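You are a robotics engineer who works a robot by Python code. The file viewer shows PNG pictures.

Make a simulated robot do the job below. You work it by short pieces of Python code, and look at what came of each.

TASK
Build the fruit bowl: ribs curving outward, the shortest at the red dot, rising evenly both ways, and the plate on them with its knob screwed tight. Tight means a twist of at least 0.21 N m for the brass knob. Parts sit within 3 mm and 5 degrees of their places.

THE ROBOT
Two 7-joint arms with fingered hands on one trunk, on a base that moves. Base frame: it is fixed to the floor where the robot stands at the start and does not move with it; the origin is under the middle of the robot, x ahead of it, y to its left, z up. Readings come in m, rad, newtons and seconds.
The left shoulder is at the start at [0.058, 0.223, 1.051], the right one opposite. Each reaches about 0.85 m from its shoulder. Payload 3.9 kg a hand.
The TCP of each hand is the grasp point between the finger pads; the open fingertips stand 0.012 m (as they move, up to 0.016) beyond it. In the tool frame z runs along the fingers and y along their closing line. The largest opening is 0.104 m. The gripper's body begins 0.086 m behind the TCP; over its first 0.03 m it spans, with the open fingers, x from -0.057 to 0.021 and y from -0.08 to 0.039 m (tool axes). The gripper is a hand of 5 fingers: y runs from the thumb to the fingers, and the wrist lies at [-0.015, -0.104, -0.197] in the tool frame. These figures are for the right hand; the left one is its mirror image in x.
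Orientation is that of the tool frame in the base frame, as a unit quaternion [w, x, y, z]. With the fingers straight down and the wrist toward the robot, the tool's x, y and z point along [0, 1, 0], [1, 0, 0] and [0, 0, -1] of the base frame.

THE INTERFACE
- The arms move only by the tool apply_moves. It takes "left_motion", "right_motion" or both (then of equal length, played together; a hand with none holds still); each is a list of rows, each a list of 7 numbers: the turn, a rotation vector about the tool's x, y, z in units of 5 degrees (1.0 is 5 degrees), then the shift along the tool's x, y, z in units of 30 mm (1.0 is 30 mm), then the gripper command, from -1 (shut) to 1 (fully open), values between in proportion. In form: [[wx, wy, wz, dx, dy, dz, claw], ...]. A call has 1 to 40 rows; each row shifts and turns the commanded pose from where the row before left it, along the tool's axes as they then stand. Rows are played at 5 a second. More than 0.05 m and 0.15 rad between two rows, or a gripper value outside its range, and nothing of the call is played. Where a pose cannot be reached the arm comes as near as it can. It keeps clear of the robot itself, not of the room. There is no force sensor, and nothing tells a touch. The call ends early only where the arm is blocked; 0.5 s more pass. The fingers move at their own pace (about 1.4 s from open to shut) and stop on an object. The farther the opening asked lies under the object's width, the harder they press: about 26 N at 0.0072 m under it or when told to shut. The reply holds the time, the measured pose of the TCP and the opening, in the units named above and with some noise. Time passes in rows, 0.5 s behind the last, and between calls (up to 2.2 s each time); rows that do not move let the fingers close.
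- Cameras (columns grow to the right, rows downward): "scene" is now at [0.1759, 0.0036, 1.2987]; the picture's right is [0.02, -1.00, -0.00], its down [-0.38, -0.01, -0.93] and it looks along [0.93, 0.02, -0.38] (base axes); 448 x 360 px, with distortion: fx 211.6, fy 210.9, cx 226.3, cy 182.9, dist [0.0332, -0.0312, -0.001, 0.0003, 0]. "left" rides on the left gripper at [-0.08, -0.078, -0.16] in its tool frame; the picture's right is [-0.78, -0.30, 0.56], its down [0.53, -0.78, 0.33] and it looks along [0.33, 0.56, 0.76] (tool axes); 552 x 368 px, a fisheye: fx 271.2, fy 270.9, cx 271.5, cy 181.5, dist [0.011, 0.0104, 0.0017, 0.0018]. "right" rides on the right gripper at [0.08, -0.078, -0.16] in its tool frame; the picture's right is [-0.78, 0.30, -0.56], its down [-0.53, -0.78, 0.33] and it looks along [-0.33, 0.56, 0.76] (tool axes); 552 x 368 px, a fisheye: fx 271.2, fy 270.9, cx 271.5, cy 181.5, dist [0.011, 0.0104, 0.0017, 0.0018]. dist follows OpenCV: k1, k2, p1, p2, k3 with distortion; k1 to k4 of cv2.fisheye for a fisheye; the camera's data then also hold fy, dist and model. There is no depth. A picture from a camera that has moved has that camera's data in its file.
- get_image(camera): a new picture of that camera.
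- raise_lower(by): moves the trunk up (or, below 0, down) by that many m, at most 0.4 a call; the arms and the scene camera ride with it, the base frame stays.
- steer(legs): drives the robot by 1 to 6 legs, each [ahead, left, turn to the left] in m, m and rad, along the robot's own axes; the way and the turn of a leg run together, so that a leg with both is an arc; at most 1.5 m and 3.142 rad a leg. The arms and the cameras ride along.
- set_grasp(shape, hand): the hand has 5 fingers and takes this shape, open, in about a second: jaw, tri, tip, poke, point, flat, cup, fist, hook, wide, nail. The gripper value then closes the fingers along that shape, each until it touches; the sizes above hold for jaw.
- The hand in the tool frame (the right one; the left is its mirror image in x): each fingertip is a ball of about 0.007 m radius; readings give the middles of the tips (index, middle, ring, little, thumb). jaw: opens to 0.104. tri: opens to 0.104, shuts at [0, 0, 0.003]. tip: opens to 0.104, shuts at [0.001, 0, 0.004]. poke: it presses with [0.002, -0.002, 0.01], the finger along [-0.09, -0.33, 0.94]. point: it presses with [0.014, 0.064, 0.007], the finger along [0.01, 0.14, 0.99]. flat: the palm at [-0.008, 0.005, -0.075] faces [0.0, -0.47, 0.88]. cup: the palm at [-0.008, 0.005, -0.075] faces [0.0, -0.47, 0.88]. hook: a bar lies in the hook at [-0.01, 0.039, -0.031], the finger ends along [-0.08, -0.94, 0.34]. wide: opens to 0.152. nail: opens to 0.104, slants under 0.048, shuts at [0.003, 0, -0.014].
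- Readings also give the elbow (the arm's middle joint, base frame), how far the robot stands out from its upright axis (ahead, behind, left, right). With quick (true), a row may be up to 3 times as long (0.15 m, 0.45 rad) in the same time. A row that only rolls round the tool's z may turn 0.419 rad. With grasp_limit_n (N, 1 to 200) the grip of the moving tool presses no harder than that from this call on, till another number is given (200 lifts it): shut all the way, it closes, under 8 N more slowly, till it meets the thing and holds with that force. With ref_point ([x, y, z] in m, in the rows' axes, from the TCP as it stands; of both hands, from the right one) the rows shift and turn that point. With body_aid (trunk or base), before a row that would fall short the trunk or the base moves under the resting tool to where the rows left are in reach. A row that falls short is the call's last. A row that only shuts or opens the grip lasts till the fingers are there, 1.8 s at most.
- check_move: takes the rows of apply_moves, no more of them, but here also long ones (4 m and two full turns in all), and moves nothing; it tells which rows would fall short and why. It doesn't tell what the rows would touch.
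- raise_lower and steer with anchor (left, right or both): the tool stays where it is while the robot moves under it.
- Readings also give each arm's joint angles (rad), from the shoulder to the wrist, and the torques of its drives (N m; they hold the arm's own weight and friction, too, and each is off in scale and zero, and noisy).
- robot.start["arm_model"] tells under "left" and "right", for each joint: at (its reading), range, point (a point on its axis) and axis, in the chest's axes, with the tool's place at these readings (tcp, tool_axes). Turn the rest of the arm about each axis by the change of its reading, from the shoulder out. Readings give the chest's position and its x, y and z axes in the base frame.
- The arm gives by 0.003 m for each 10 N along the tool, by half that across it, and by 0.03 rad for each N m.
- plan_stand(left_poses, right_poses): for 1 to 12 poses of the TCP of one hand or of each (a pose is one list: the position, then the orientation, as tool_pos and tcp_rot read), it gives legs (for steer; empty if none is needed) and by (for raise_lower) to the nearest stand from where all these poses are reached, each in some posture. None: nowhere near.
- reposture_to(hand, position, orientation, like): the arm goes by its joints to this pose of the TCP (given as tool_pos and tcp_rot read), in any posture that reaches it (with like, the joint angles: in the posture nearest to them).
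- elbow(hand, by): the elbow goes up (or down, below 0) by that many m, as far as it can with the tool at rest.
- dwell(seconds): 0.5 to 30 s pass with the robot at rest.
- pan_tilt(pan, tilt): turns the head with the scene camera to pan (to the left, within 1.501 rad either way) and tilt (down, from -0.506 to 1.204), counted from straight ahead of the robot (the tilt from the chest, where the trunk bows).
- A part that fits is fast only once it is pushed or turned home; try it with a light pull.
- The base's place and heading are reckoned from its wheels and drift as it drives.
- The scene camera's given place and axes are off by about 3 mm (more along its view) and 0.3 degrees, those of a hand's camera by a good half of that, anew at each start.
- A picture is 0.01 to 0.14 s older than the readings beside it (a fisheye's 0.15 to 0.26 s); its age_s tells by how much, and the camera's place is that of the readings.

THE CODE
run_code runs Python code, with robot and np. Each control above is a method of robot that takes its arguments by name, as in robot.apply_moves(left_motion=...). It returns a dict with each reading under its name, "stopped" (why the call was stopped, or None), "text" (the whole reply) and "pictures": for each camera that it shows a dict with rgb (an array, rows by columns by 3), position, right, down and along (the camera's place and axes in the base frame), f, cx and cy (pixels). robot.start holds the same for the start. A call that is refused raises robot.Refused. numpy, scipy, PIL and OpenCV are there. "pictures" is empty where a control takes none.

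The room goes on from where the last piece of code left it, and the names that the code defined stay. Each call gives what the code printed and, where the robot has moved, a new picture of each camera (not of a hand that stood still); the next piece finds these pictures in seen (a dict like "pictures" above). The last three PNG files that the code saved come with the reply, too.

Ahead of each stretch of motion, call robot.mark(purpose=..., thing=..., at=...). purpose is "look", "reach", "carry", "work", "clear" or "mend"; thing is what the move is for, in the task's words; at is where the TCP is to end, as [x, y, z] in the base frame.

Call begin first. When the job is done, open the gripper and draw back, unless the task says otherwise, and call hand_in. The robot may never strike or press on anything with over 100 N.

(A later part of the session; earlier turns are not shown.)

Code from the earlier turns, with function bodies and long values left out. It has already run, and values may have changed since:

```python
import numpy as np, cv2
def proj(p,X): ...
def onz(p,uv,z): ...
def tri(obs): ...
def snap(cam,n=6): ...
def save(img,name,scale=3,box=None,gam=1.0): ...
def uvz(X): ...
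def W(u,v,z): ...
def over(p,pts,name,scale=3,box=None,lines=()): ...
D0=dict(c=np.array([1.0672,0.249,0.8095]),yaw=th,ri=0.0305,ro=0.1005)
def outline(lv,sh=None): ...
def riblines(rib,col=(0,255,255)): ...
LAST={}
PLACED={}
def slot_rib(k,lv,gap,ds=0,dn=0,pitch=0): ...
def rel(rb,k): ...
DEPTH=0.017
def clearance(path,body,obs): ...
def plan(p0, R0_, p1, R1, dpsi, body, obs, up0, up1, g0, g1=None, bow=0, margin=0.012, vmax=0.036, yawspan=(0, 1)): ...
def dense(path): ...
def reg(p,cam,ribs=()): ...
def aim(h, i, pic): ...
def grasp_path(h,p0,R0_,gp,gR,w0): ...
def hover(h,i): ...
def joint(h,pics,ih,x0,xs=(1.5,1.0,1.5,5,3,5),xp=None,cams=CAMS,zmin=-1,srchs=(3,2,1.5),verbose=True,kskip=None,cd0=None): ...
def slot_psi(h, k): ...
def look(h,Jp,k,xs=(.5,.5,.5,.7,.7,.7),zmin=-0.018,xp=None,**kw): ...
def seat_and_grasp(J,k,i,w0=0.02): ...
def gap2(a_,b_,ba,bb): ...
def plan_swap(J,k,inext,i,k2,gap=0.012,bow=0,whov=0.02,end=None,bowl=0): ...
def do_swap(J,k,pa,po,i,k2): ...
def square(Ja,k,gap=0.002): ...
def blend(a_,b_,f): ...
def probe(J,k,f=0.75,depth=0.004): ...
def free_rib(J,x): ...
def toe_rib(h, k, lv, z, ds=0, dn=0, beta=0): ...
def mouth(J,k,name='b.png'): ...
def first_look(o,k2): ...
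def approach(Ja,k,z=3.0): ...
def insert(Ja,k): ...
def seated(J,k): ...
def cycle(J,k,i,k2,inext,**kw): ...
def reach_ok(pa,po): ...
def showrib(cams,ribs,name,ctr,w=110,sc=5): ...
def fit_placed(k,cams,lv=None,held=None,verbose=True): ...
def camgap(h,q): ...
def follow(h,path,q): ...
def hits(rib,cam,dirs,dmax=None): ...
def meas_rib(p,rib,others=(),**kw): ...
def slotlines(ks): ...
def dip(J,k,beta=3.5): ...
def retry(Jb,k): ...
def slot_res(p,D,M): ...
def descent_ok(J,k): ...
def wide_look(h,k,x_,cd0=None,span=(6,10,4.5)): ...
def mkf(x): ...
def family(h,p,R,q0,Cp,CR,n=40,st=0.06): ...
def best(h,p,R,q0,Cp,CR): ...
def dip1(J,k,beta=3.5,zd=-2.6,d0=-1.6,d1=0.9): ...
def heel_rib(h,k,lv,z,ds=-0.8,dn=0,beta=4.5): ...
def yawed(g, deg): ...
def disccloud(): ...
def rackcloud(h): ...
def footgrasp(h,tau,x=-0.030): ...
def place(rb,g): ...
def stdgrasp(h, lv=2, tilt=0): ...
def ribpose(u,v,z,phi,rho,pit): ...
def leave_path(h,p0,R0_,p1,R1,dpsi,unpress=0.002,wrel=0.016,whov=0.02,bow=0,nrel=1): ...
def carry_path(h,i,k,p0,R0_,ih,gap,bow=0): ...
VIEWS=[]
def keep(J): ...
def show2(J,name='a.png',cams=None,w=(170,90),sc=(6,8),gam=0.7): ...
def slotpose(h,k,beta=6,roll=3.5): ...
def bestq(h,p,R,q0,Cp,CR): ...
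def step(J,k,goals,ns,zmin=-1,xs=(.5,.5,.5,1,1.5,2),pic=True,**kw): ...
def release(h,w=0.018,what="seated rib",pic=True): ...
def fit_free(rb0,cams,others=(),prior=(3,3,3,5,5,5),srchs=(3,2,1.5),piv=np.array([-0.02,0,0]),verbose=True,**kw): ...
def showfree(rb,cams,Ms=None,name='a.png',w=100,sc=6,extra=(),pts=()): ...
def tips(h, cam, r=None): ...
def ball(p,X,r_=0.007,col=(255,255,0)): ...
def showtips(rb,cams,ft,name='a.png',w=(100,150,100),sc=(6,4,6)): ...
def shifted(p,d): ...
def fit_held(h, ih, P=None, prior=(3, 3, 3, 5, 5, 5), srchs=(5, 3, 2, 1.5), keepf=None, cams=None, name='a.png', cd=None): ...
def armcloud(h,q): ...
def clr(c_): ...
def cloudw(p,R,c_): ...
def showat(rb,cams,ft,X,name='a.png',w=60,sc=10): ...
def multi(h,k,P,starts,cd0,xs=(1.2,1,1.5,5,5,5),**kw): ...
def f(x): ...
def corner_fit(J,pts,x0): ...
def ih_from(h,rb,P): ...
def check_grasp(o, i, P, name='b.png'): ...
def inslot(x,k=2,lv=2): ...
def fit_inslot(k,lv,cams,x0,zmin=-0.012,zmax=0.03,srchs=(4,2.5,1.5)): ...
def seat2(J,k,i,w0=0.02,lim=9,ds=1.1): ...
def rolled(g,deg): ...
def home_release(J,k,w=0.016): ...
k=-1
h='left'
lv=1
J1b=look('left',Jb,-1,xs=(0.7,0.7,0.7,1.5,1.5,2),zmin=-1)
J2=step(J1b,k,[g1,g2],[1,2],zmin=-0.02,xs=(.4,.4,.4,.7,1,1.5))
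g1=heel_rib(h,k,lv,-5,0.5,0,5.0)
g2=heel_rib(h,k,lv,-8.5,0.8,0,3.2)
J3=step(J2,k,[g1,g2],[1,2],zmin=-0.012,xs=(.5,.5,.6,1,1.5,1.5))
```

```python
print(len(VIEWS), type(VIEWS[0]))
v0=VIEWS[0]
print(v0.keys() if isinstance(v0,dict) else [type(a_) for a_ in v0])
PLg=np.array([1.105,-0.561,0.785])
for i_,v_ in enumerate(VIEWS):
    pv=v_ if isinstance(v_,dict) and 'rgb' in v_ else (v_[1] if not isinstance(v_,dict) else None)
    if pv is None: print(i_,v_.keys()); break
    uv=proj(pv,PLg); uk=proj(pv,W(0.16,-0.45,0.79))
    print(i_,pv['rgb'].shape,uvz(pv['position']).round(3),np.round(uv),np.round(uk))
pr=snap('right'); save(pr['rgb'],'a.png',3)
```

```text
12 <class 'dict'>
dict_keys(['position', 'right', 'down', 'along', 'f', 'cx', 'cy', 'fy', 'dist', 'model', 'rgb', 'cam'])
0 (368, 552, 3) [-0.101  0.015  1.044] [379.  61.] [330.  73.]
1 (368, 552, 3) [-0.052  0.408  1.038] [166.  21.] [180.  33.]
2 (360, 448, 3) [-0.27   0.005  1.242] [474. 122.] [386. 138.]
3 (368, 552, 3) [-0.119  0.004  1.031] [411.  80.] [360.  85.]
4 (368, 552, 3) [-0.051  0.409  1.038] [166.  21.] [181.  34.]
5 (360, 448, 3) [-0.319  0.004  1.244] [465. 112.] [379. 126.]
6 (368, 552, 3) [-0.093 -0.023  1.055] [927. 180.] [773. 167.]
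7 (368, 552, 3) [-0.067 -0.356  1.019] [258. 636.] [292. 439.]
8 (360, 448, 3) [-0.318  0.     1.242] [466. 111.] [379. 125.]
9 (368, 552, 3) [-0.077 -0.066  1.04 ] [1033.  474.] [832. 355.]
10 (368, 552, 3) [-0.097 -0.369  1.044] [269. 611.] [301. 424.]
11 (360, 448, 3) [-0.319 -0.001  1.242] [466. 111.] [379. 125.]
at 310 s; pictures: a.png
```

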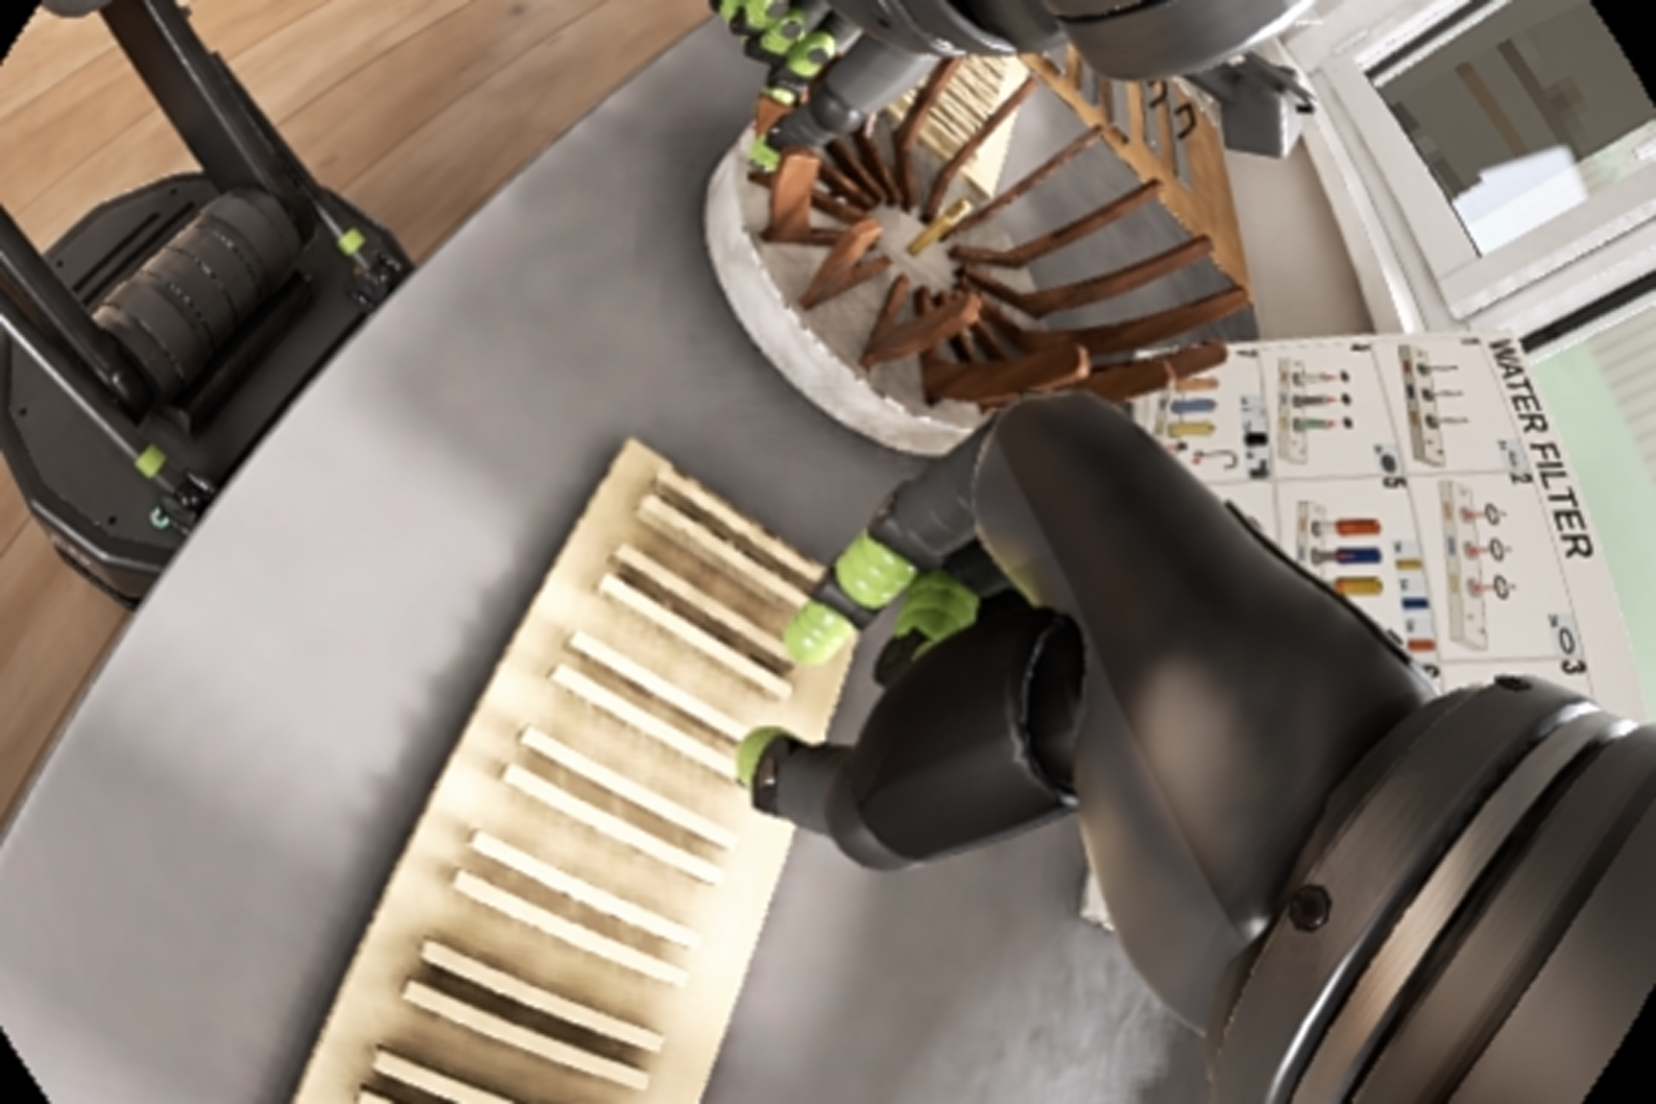

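```python
save(VIEWS[0]['rgb'],'a.png',8,box=(290,20,480,130))
save(VIEWS[3]['rgb'],'b.png',8,box=(320,30,510,140))
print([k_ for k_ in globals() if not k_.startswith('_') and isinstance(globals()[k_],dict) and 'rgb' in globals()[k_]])
print(robot.start['pictures'].keys())
save(robot.start['pictures']['scene']['rgb'],'c.png',4)
```

```text
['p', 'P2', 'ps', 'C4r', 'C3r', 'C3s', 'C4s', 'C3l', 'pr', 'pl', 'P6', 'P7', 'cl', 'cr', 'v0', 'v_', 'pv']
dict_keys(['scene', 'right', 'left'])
at 310 s; pictures: a.png, b.png, c.png
```

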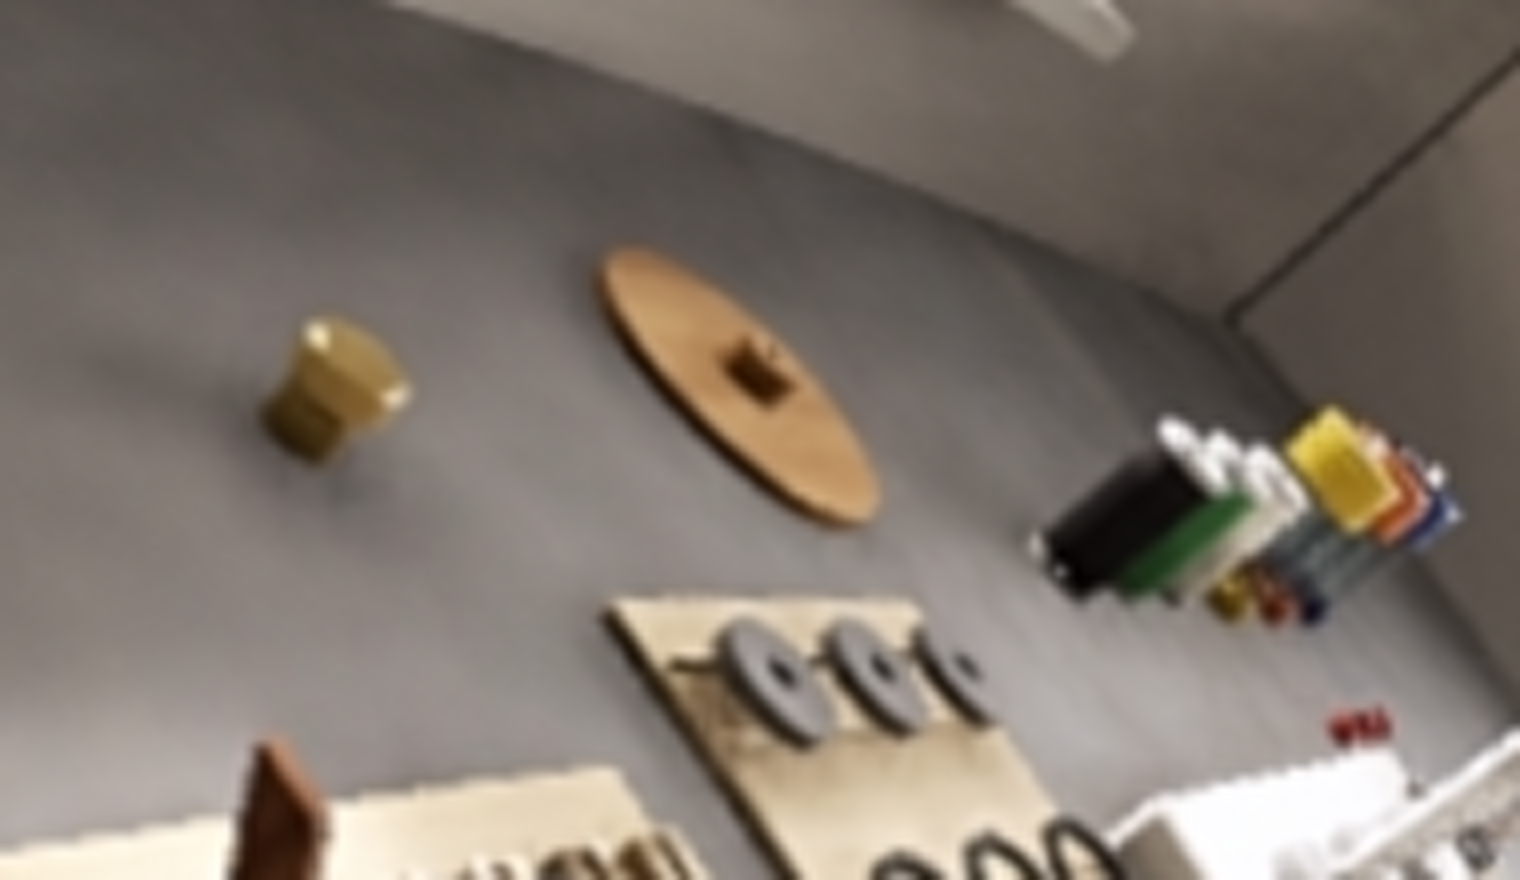

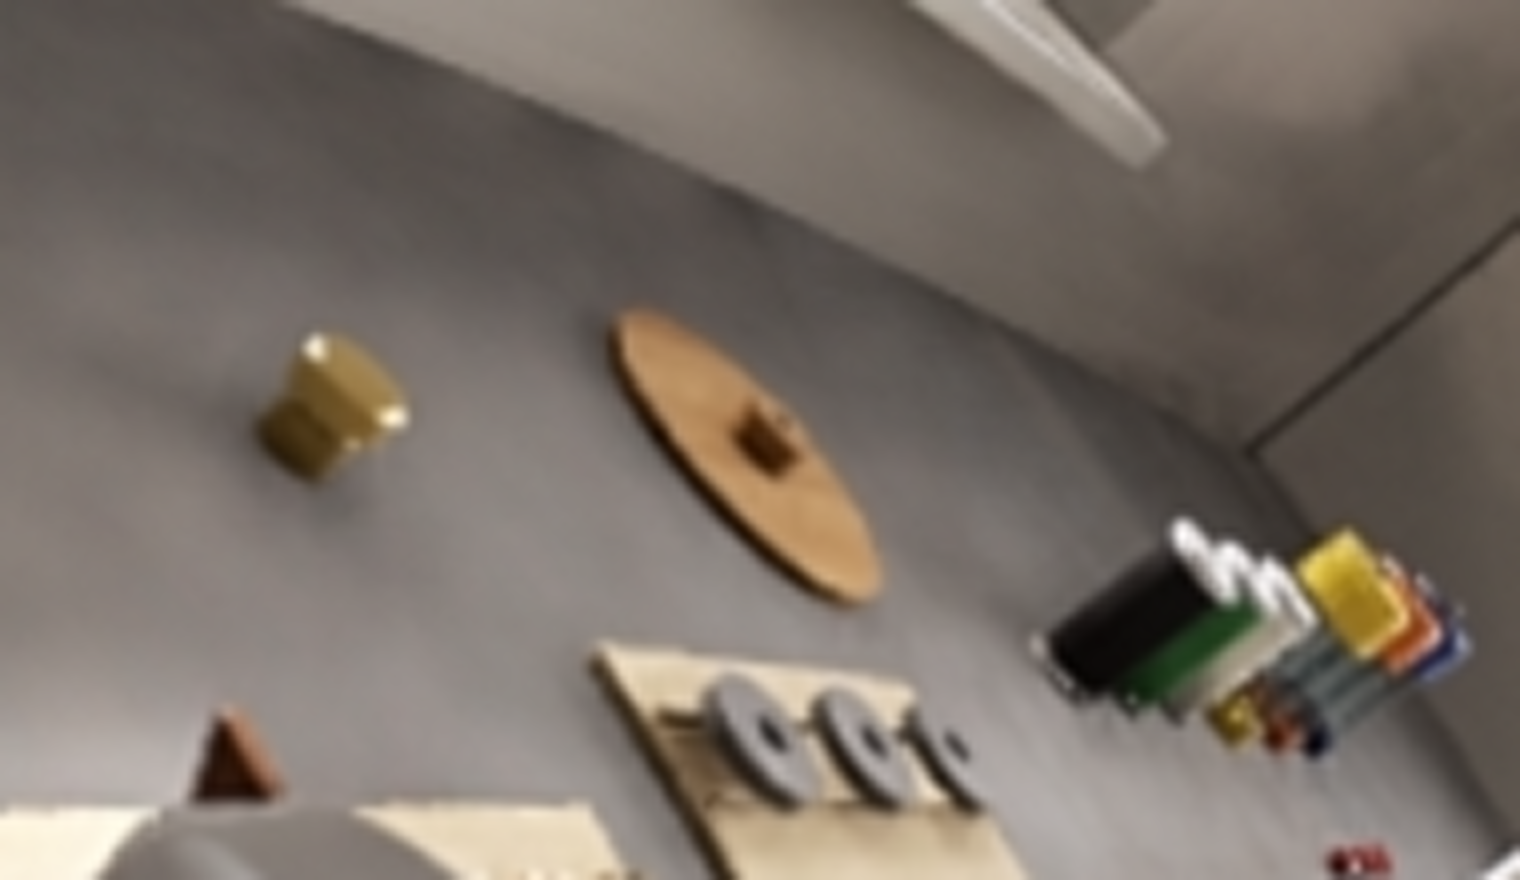

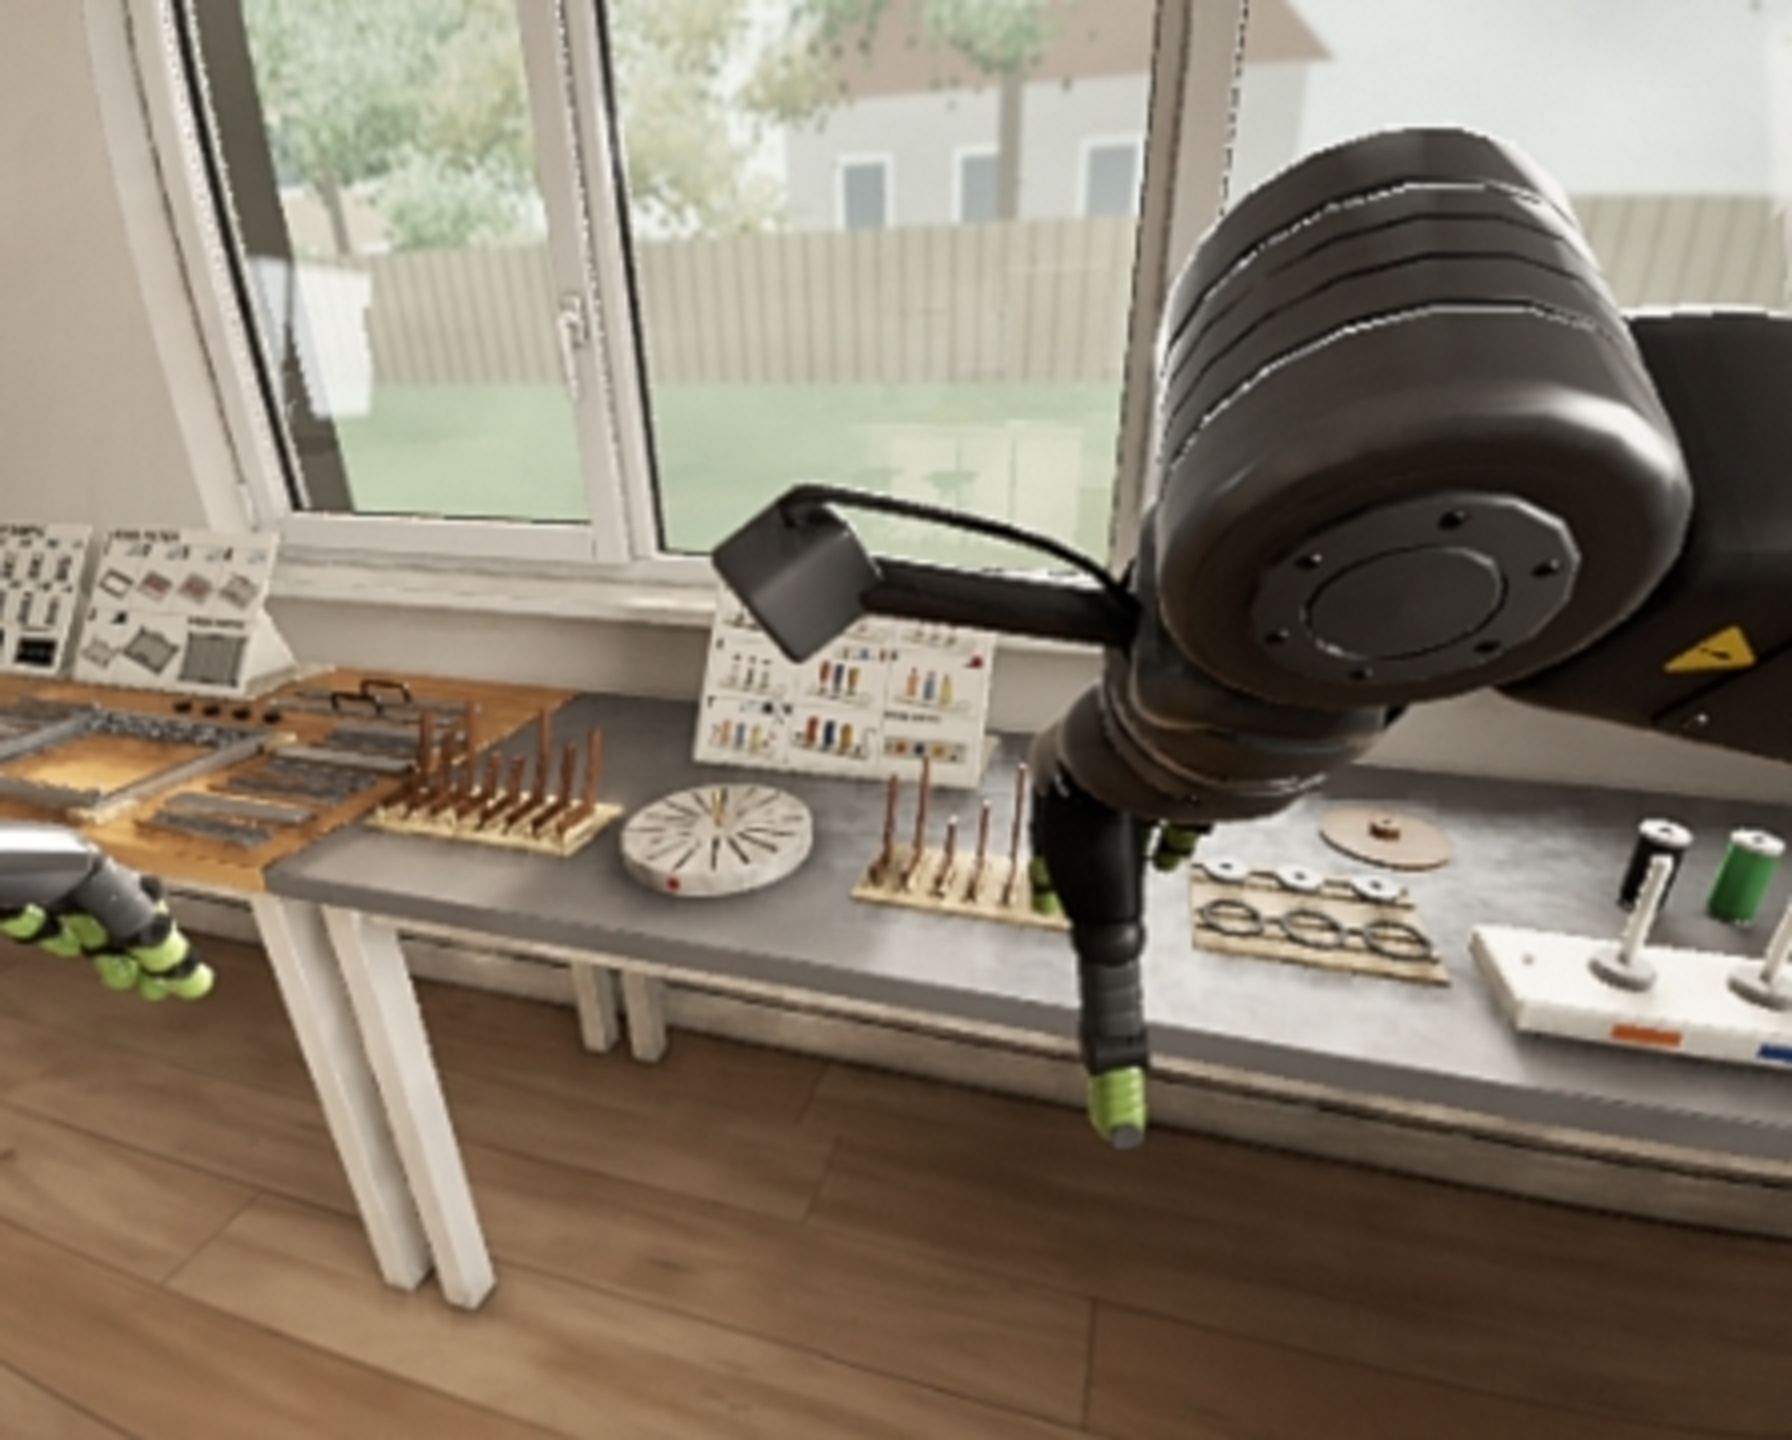

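```python
def P_(x,y,sc,box): return np.array([box[0]+(x+0.5)/sc-0.5, box[1]+(y+0.5)/sc-0.5])
def circfit(P):
    P=np.array(P)[:,:2]; A=np.c_[2*P,np.ones(len(P))]; s=np.linalg.lstsq(A,(P**2).sum(1),rcond=None)[0]
    return s[:2],np.sqrt(s[2]+s[0]**2+s[1]**2)
b0=(290,20); b3=(320,30)
for vw,bb,pts in [(VIEWS[0],b0,[(604,268),(630,247),(690,275),(770,342),(840,420),(880,490),(860,522),(800,492),(720,425),(640,335)]),
                  (VIEWS[3],b3,[(613,330),(635,308),(690,335),(770,410),(845,495),(883,570),(865,598),(810,570),(730,495),(650,400)])]:
    X=[uvz(onz(vw,P_(x_,y_,8,bb),0.785)) for x_,y_ in pts]
    print(circfit(X))
s0=robot.start['pictures']['scene']
X=[uvz(onz(s0,P_(x_,y_,4,(0,0)),0.785)) for x_,y_ in [(1320,828),(1345,809),(1390,809),(1435,828),(1451,850),(1430,866),(1385,864),(1340,848)]]
print(circfit(X))
hub0=[(VIEWS[0],P_(768,352,8,b0)),(VIEWS[3],P_(780,420,8,b3)),(s0,P_(1386,822,4,(0,0)))]
print('hub top',tri(hub0))
for vw,bb,pts in [(VIEWS[0],b0,[(288,430),(355,365),(305,328),(410,400)]),(VIEWS[3],b3,[(288,448),(355,380),(302,343),(410,420)])]:
    print([uvz(onz(vw,P_(x_,y_,8,bb),z_)).round(4) for (x_,y_),z_ in zip(pts,(0.779,0.809,0.809,0.809))])
# neighbours
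for nm,(x_,y_) in dict(trayA=(608,605),trayB=(918,600),black=(1065,570)).items(): print(nm,uvz(onz(VIEWS[0],P_(x_,y_,8,b0),0.783)).round(3))
```

```text
(array([ 0.212, -0.765]), np.float64(0.06817874789686873))
(array([ 0.2119, -0.7632]), np.float64(0.0678562410049023))
(array([ 0.2407, -0.7741]), np.float64(0.07435179661098036))
hub top (array([ 1.086 , -0.5462,  0.8041]), [array([ 0.7, -1.5]), array([ 0.6, -1.2]), array([-0.4,  1.9])])
[array([ 0.1697, -0.4524,  0.779 ]), array([ 0.1651, -0.4492,  0.809 ]), array([ 0.178 , -0.4395,  0.809 ]), array([ 0.1533, -0.4625,  0.809 ])]
[array([ 0.169 , -0.4536,  0.779 ]), array([ 0.1658, -0.4502,  0.809 ]), array([ 0.1765, -0.4369,  0.809 ]), array([ 0.154 , -0.4641,  0.809 ])]
trayA [ 0.103 -0.54   0.783]
trayB [ 0.105 -0.775  0.783]
black [ 0.125 -0.982  0.783]
at 310 s; pictures: none, as the robot has not moved
```

```python
PC={c_:snap(c_,8) for c_ in ('left','right','scene')}
RC={}
for c_ in PC:
    o_=reg(PC[c_],c_)
    print(c_,type(o_), (len(o_) if isinstance(o_,tuple) else list(o_.keys())))
    RC[c_]=o_
print(D0)
print({k_:(rel(PLACED[k_],k_)[0].round(1),rel(PLACED[k_],k_)[2].round(1),PLACED[k_]['lv']) for k_ in sorted(PLACED)})
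import dis
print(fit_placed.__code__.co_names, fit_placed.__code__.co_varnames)
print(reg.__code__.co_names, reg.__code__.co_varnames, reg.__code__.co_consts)
```

```text
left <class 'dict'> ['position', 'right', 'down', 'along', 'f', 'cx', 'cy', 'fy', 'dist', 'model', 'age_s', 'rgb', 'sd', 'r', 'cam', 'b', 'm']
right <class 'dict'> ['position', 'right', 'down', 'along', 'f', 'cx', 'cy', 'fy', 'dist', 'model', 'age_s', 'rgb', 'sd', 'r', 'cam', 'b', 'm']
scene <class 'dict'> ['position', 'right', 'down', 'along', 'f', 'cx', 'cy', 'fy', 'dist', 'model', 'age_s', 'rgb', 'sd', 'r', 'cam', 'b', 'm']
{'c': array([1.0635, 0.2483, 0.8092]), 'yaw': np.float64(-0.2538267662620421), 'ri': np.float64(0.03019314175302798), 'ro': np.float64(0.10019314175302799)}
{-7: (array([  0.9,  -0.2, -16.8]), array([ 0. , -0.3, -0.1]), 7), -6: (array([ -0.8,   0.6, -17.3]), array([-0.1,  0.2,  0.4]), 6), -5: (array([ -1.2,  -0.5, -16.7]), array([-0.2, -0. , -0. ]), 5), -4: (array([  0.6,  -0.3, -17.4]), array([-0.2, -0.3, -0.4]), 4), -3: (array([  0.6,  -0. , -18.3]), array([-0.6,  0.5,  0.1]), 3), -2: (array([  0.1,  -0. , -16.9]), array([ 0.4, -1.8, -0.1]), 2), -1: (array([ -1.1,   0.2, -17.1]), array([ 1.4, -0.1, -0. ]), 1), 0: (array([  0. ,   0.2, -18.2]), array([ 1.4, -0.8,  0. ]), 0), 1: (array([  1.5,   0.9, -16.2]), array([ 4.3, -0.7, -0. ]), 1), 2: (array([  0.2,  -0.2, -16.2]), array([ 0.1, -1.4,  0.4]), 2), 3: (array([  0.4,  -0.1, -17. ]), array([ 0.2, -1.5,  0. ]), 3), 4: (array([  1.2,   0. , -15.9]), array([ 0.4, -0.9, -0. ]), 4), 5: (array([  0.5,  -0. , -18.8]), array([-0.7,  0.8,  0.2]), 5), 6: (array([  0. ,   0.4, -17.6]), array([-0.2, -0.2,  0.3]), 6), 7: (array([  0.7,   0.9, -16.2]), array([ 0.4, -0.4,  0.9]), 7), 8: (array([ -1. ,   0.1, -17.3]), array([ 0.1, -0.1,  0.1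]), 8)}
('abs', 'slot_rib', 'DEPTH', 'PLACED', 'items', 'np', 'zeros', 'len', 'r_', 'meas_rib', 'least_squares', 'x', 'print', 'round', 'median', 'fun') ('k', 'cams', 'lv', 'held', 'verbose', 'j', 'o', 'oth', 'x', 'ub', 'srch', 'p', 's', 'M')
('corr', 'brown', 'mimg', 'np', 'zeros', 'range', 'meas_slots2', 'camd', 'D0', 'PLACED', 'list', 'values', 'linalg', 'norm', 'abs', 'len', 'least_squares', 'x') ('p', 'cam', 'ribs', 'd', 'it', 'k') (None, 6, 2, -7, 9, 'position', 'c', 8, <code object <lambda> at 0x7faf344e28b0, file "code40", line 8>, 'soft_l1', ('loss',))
at 310 s; pictures: none, as the robot has not moved
```

```python
print(DEPTH)
NOM={k_:slot_rib(k_,abs(k_),-DEPTH) for k_ in range(-7,9)}
ls=[]
for k_ in NOM: ls+=list(riblines(NOM[k_]))
over(RC['left'],[], 'a.png',scale=5,box=(250,0,552,368),lines=ls)
over(RC['right'],[], 'b.png',scale=8,box=(225,5,425,160),lines=ls)
```

```text
0.017
at 310 s; pictures: a.png, b.png
```

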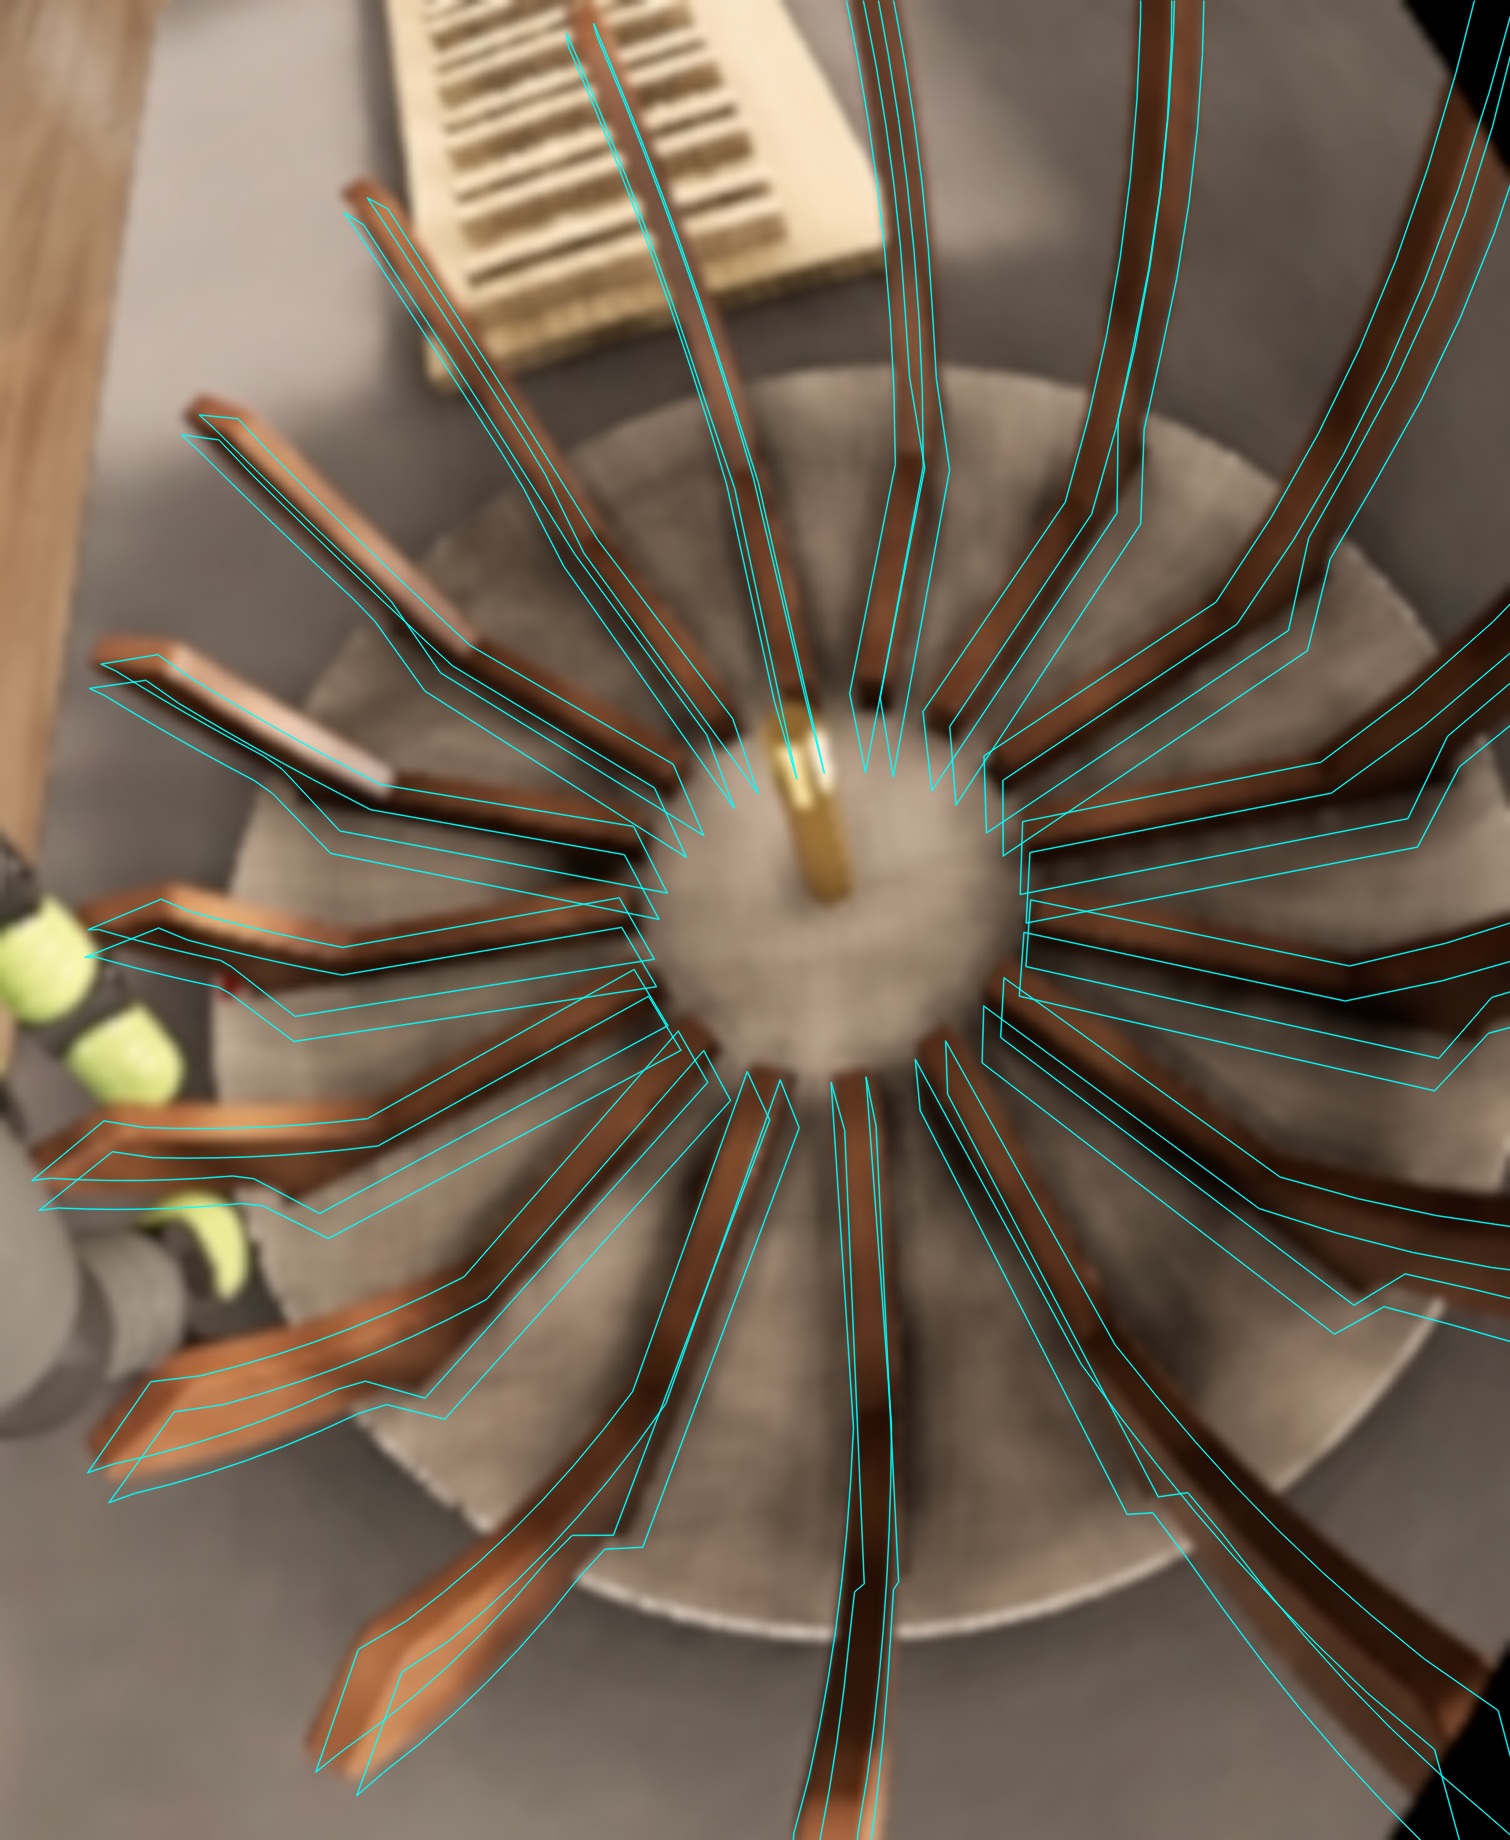

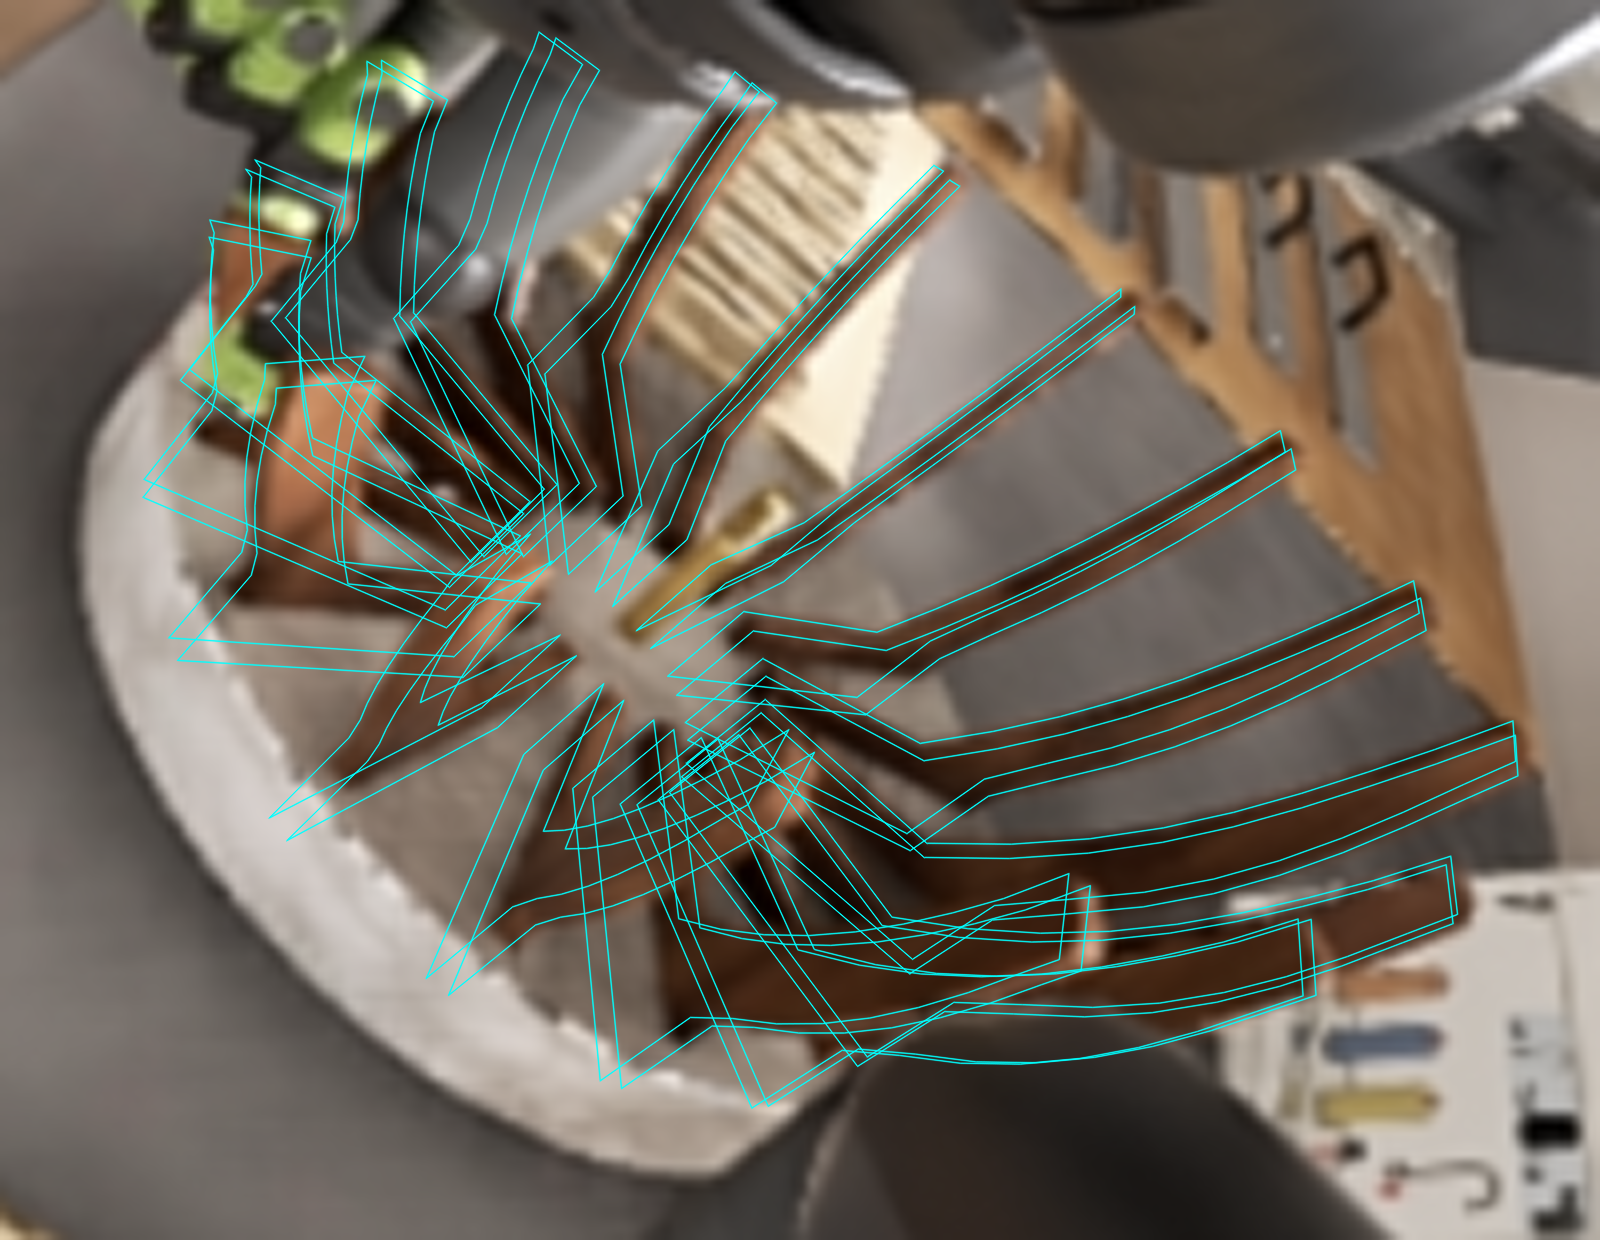

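```python
print(NOM[0], uvz(NOM[0]['p']))
print(outline(0)*1000)
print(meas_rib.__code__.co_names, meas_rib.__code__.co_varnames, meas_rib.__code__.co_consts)
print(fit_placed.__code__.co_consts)
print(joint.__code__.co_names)
M=meas_rib(RC['left'],NOM[3],[NOM[j_] for j_ in NOM if j_!=3],zmin=-0.005)
print(type(M),len(M)); print(M if not isinstance(M,dict) else {a_:np.shape(b_) for a_,b_ in M.items()})
```

```text
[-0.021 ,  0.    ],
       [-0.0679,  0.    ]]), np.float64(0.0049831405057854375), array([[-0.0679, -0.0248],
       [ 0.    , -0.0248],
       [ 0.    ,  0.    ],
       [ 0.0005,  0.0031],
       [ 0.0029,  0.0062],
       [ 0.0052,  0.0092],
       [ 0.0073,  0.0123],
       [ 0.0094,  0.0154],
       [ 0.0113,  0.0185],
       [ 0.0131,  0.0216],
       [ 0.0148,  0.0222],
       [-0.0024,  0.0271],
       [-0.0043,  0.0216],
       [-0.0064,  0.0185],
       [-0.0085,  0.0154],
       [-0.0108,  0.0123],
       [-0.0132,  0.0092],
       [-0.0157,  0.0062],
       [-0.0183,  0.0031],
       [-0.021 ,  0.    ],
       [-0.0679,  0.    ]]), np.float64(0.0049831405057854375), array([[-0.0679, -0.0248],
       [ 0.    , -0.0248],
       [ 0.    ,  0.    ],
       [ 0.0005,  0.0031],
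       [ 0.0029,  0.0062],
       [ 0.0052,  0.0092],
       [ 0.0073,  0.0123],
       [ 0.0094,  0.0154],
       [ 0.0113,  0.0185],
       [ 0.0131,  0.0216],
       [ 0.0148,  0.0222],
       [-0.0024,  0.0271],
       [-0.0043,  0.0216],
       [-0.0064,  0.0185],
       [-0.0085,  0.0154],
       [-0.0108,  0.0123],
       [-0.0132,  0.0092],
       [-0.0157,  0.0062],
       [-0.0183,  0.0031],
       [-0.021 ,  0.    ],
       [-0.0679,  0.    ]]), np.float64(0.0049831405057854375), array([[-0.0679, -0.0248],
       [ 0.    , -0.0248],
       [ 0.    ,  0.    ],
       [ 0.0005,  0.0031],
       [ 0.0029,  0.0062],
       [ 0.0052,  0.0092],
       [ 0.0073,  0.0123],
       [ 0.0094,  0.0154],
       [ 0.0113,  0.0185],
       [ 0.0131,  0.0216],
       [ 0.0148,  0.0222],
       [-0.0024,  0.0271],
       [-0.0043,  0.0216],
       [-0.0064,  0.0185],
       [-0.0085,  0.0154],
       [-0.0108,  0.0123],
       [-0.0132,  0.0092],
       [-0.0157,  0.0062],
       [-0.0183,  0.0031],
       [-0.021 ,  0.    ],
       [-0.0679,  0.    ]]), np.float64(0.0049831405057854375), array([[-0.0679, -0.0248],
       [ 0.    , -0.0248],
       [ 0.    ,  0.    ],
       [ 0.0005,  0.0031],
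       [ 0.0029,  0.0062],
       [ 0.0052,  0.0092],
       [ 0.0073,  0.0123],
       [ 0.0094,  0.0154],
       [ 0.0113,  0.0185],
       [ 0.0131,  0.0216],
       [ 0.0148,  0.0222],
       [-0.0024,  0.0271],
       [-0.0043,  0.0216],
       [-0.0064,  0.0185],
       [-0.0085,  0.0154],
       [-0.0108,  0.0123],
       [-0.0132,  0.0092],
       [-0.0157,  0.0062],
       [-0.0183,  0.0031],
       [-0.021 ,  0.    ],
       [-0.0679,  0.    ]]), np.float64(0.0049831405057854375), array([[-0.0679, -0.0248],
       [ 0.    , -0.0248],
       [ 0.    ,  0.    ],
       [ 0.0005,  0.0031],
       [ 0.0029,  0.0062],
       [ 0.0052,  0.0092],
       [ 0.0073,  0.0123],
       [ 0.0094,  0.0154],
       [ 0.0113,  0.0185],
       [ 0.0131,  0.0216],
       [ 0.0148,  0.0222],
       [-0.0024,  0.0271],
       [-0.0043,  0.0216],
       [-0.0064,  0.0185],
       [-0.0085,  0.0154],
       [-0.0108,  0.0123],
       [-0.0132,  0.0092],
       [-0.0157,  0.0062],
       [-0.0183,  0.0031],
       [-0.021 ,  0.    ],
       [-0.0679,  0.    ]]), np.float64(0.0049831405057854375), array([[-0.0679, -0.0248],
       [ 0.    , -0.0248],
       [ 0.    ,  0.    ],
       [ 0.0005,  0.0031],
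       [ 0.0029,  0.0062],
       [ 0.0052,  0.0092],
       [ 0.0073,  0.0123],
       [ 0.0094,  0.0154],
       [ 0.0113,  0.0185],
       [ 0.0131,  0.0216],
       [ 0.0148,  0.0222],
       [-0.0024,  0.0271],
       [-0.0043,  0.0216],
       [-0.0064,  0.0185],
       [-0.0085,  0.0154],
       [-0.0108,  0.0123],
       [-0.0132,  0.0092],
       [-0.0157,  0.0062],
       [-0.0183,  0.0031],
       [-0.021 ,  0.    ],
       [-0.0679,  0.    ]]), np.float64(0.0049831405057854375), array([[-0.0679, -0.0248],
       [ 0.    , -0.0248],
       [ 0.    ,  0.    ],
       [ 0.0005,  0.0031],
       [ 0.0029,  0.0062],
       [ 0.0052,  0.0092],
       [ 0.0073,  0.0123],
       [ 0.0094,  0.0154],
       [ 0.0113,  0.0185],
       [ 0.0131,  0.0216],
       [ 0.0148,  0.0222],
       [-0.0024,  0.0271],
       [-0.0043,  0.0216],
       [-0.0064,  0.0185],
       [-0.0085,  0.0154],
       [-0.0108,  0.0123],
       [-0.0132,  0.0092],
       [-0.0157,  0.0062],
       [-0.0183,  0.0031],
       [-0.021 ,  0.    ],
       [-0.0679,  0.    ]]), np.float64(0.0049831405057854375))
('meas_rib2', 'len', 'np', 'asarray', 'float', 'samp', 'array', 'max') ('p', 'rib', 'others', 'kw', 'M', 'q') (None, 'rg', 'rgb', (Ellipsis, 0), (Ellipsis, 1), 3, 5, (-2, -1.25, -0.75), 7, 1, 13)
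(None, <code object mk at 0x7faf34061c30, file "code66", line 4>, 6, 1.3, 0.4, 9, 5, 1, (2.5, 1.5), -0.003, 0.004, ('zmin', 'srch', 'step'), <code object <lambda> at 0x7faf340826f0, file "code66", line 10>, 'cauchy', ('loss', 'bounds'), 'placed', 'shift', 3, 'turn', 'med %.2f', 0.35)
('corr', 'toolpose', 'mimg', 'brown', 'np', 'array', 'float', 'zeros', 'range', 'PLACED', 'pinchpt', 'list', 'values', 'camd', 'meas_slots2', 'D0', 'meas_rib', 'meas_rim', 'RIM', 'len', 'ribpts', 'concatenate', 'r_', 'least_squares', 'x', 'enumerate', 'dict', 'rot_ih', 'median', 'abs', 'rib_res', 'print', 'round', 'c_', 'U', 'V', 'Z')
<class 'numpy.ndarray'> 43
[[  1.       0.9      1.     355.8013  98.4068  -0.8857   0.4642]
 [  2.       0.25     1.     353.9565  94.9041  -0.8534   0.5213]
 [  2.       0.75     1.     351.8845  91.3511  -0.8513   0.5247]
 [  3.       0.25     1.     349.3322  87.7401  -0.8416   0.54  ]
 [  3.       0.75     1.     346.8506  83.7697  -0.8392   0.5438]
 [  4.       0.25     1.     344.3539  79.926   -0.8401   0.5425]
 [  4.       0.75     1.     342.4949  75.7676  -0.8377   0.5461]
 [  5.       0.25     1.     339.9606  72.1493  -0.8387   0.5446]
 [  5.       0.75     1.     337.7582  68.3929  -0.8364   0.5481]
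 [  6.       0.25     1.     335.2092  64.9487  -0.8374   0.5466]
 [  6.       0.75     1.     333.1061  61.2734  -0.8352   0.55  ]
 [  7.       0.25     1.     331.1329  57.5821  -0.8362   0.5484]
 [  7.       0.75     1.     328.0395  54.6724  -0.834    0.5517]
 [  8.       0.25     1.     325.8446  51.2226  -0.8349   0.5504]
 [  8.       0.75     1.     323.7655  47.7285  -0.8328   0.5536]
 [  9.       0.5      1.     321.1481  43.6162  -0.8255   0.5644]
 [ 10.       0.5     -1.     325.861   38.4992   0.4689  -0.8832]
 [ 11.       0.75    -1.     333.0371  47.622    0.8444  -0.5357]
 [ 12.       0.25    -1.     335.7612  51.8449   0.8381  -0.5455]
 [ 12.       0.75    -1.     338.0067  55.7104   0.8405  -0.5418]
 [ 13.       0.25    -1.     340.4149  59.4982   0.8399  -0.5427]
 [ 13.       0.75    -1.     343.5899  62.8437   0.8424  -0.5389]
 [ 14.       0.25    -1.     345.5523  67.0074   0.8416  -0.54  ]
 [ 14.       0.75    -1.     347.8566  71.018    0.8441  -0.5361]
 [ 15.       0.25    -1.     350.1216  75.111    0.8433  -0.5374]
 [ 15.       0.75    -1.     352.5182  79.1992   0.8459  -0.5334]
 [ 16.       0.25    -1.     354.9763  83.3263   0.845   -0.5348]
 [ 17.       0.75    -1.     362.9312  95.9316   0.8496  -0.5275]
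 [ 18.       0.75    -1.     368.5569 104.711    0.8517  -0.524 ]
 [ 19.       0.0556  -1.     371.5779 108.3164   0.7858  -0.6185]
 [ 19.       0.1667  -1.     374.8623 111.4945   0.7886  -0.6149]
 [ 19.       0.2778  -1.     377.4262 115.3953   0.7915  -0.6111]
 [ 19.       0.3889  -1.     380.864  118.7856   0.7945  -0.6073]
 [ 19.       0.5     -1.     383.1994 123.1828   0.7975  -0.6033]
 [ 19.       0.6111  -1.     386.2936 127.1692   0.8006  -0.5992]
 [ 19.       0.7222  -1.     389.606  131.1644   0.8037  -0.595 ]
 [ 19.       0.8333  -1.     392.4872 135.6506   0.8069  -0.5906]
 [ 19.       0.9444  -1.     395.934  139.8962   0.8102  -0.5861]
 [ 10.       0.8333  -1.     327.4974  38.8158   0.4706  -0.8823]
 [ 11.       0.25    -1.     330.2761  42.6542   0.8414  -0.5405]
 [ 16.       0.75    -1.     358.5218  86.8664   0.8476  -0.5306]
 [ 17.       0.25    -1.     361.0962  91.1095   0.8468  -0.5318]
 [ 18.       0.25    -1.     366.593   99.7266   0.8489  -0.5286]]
at 310 s; pictures: none, as the robot has not moved
```

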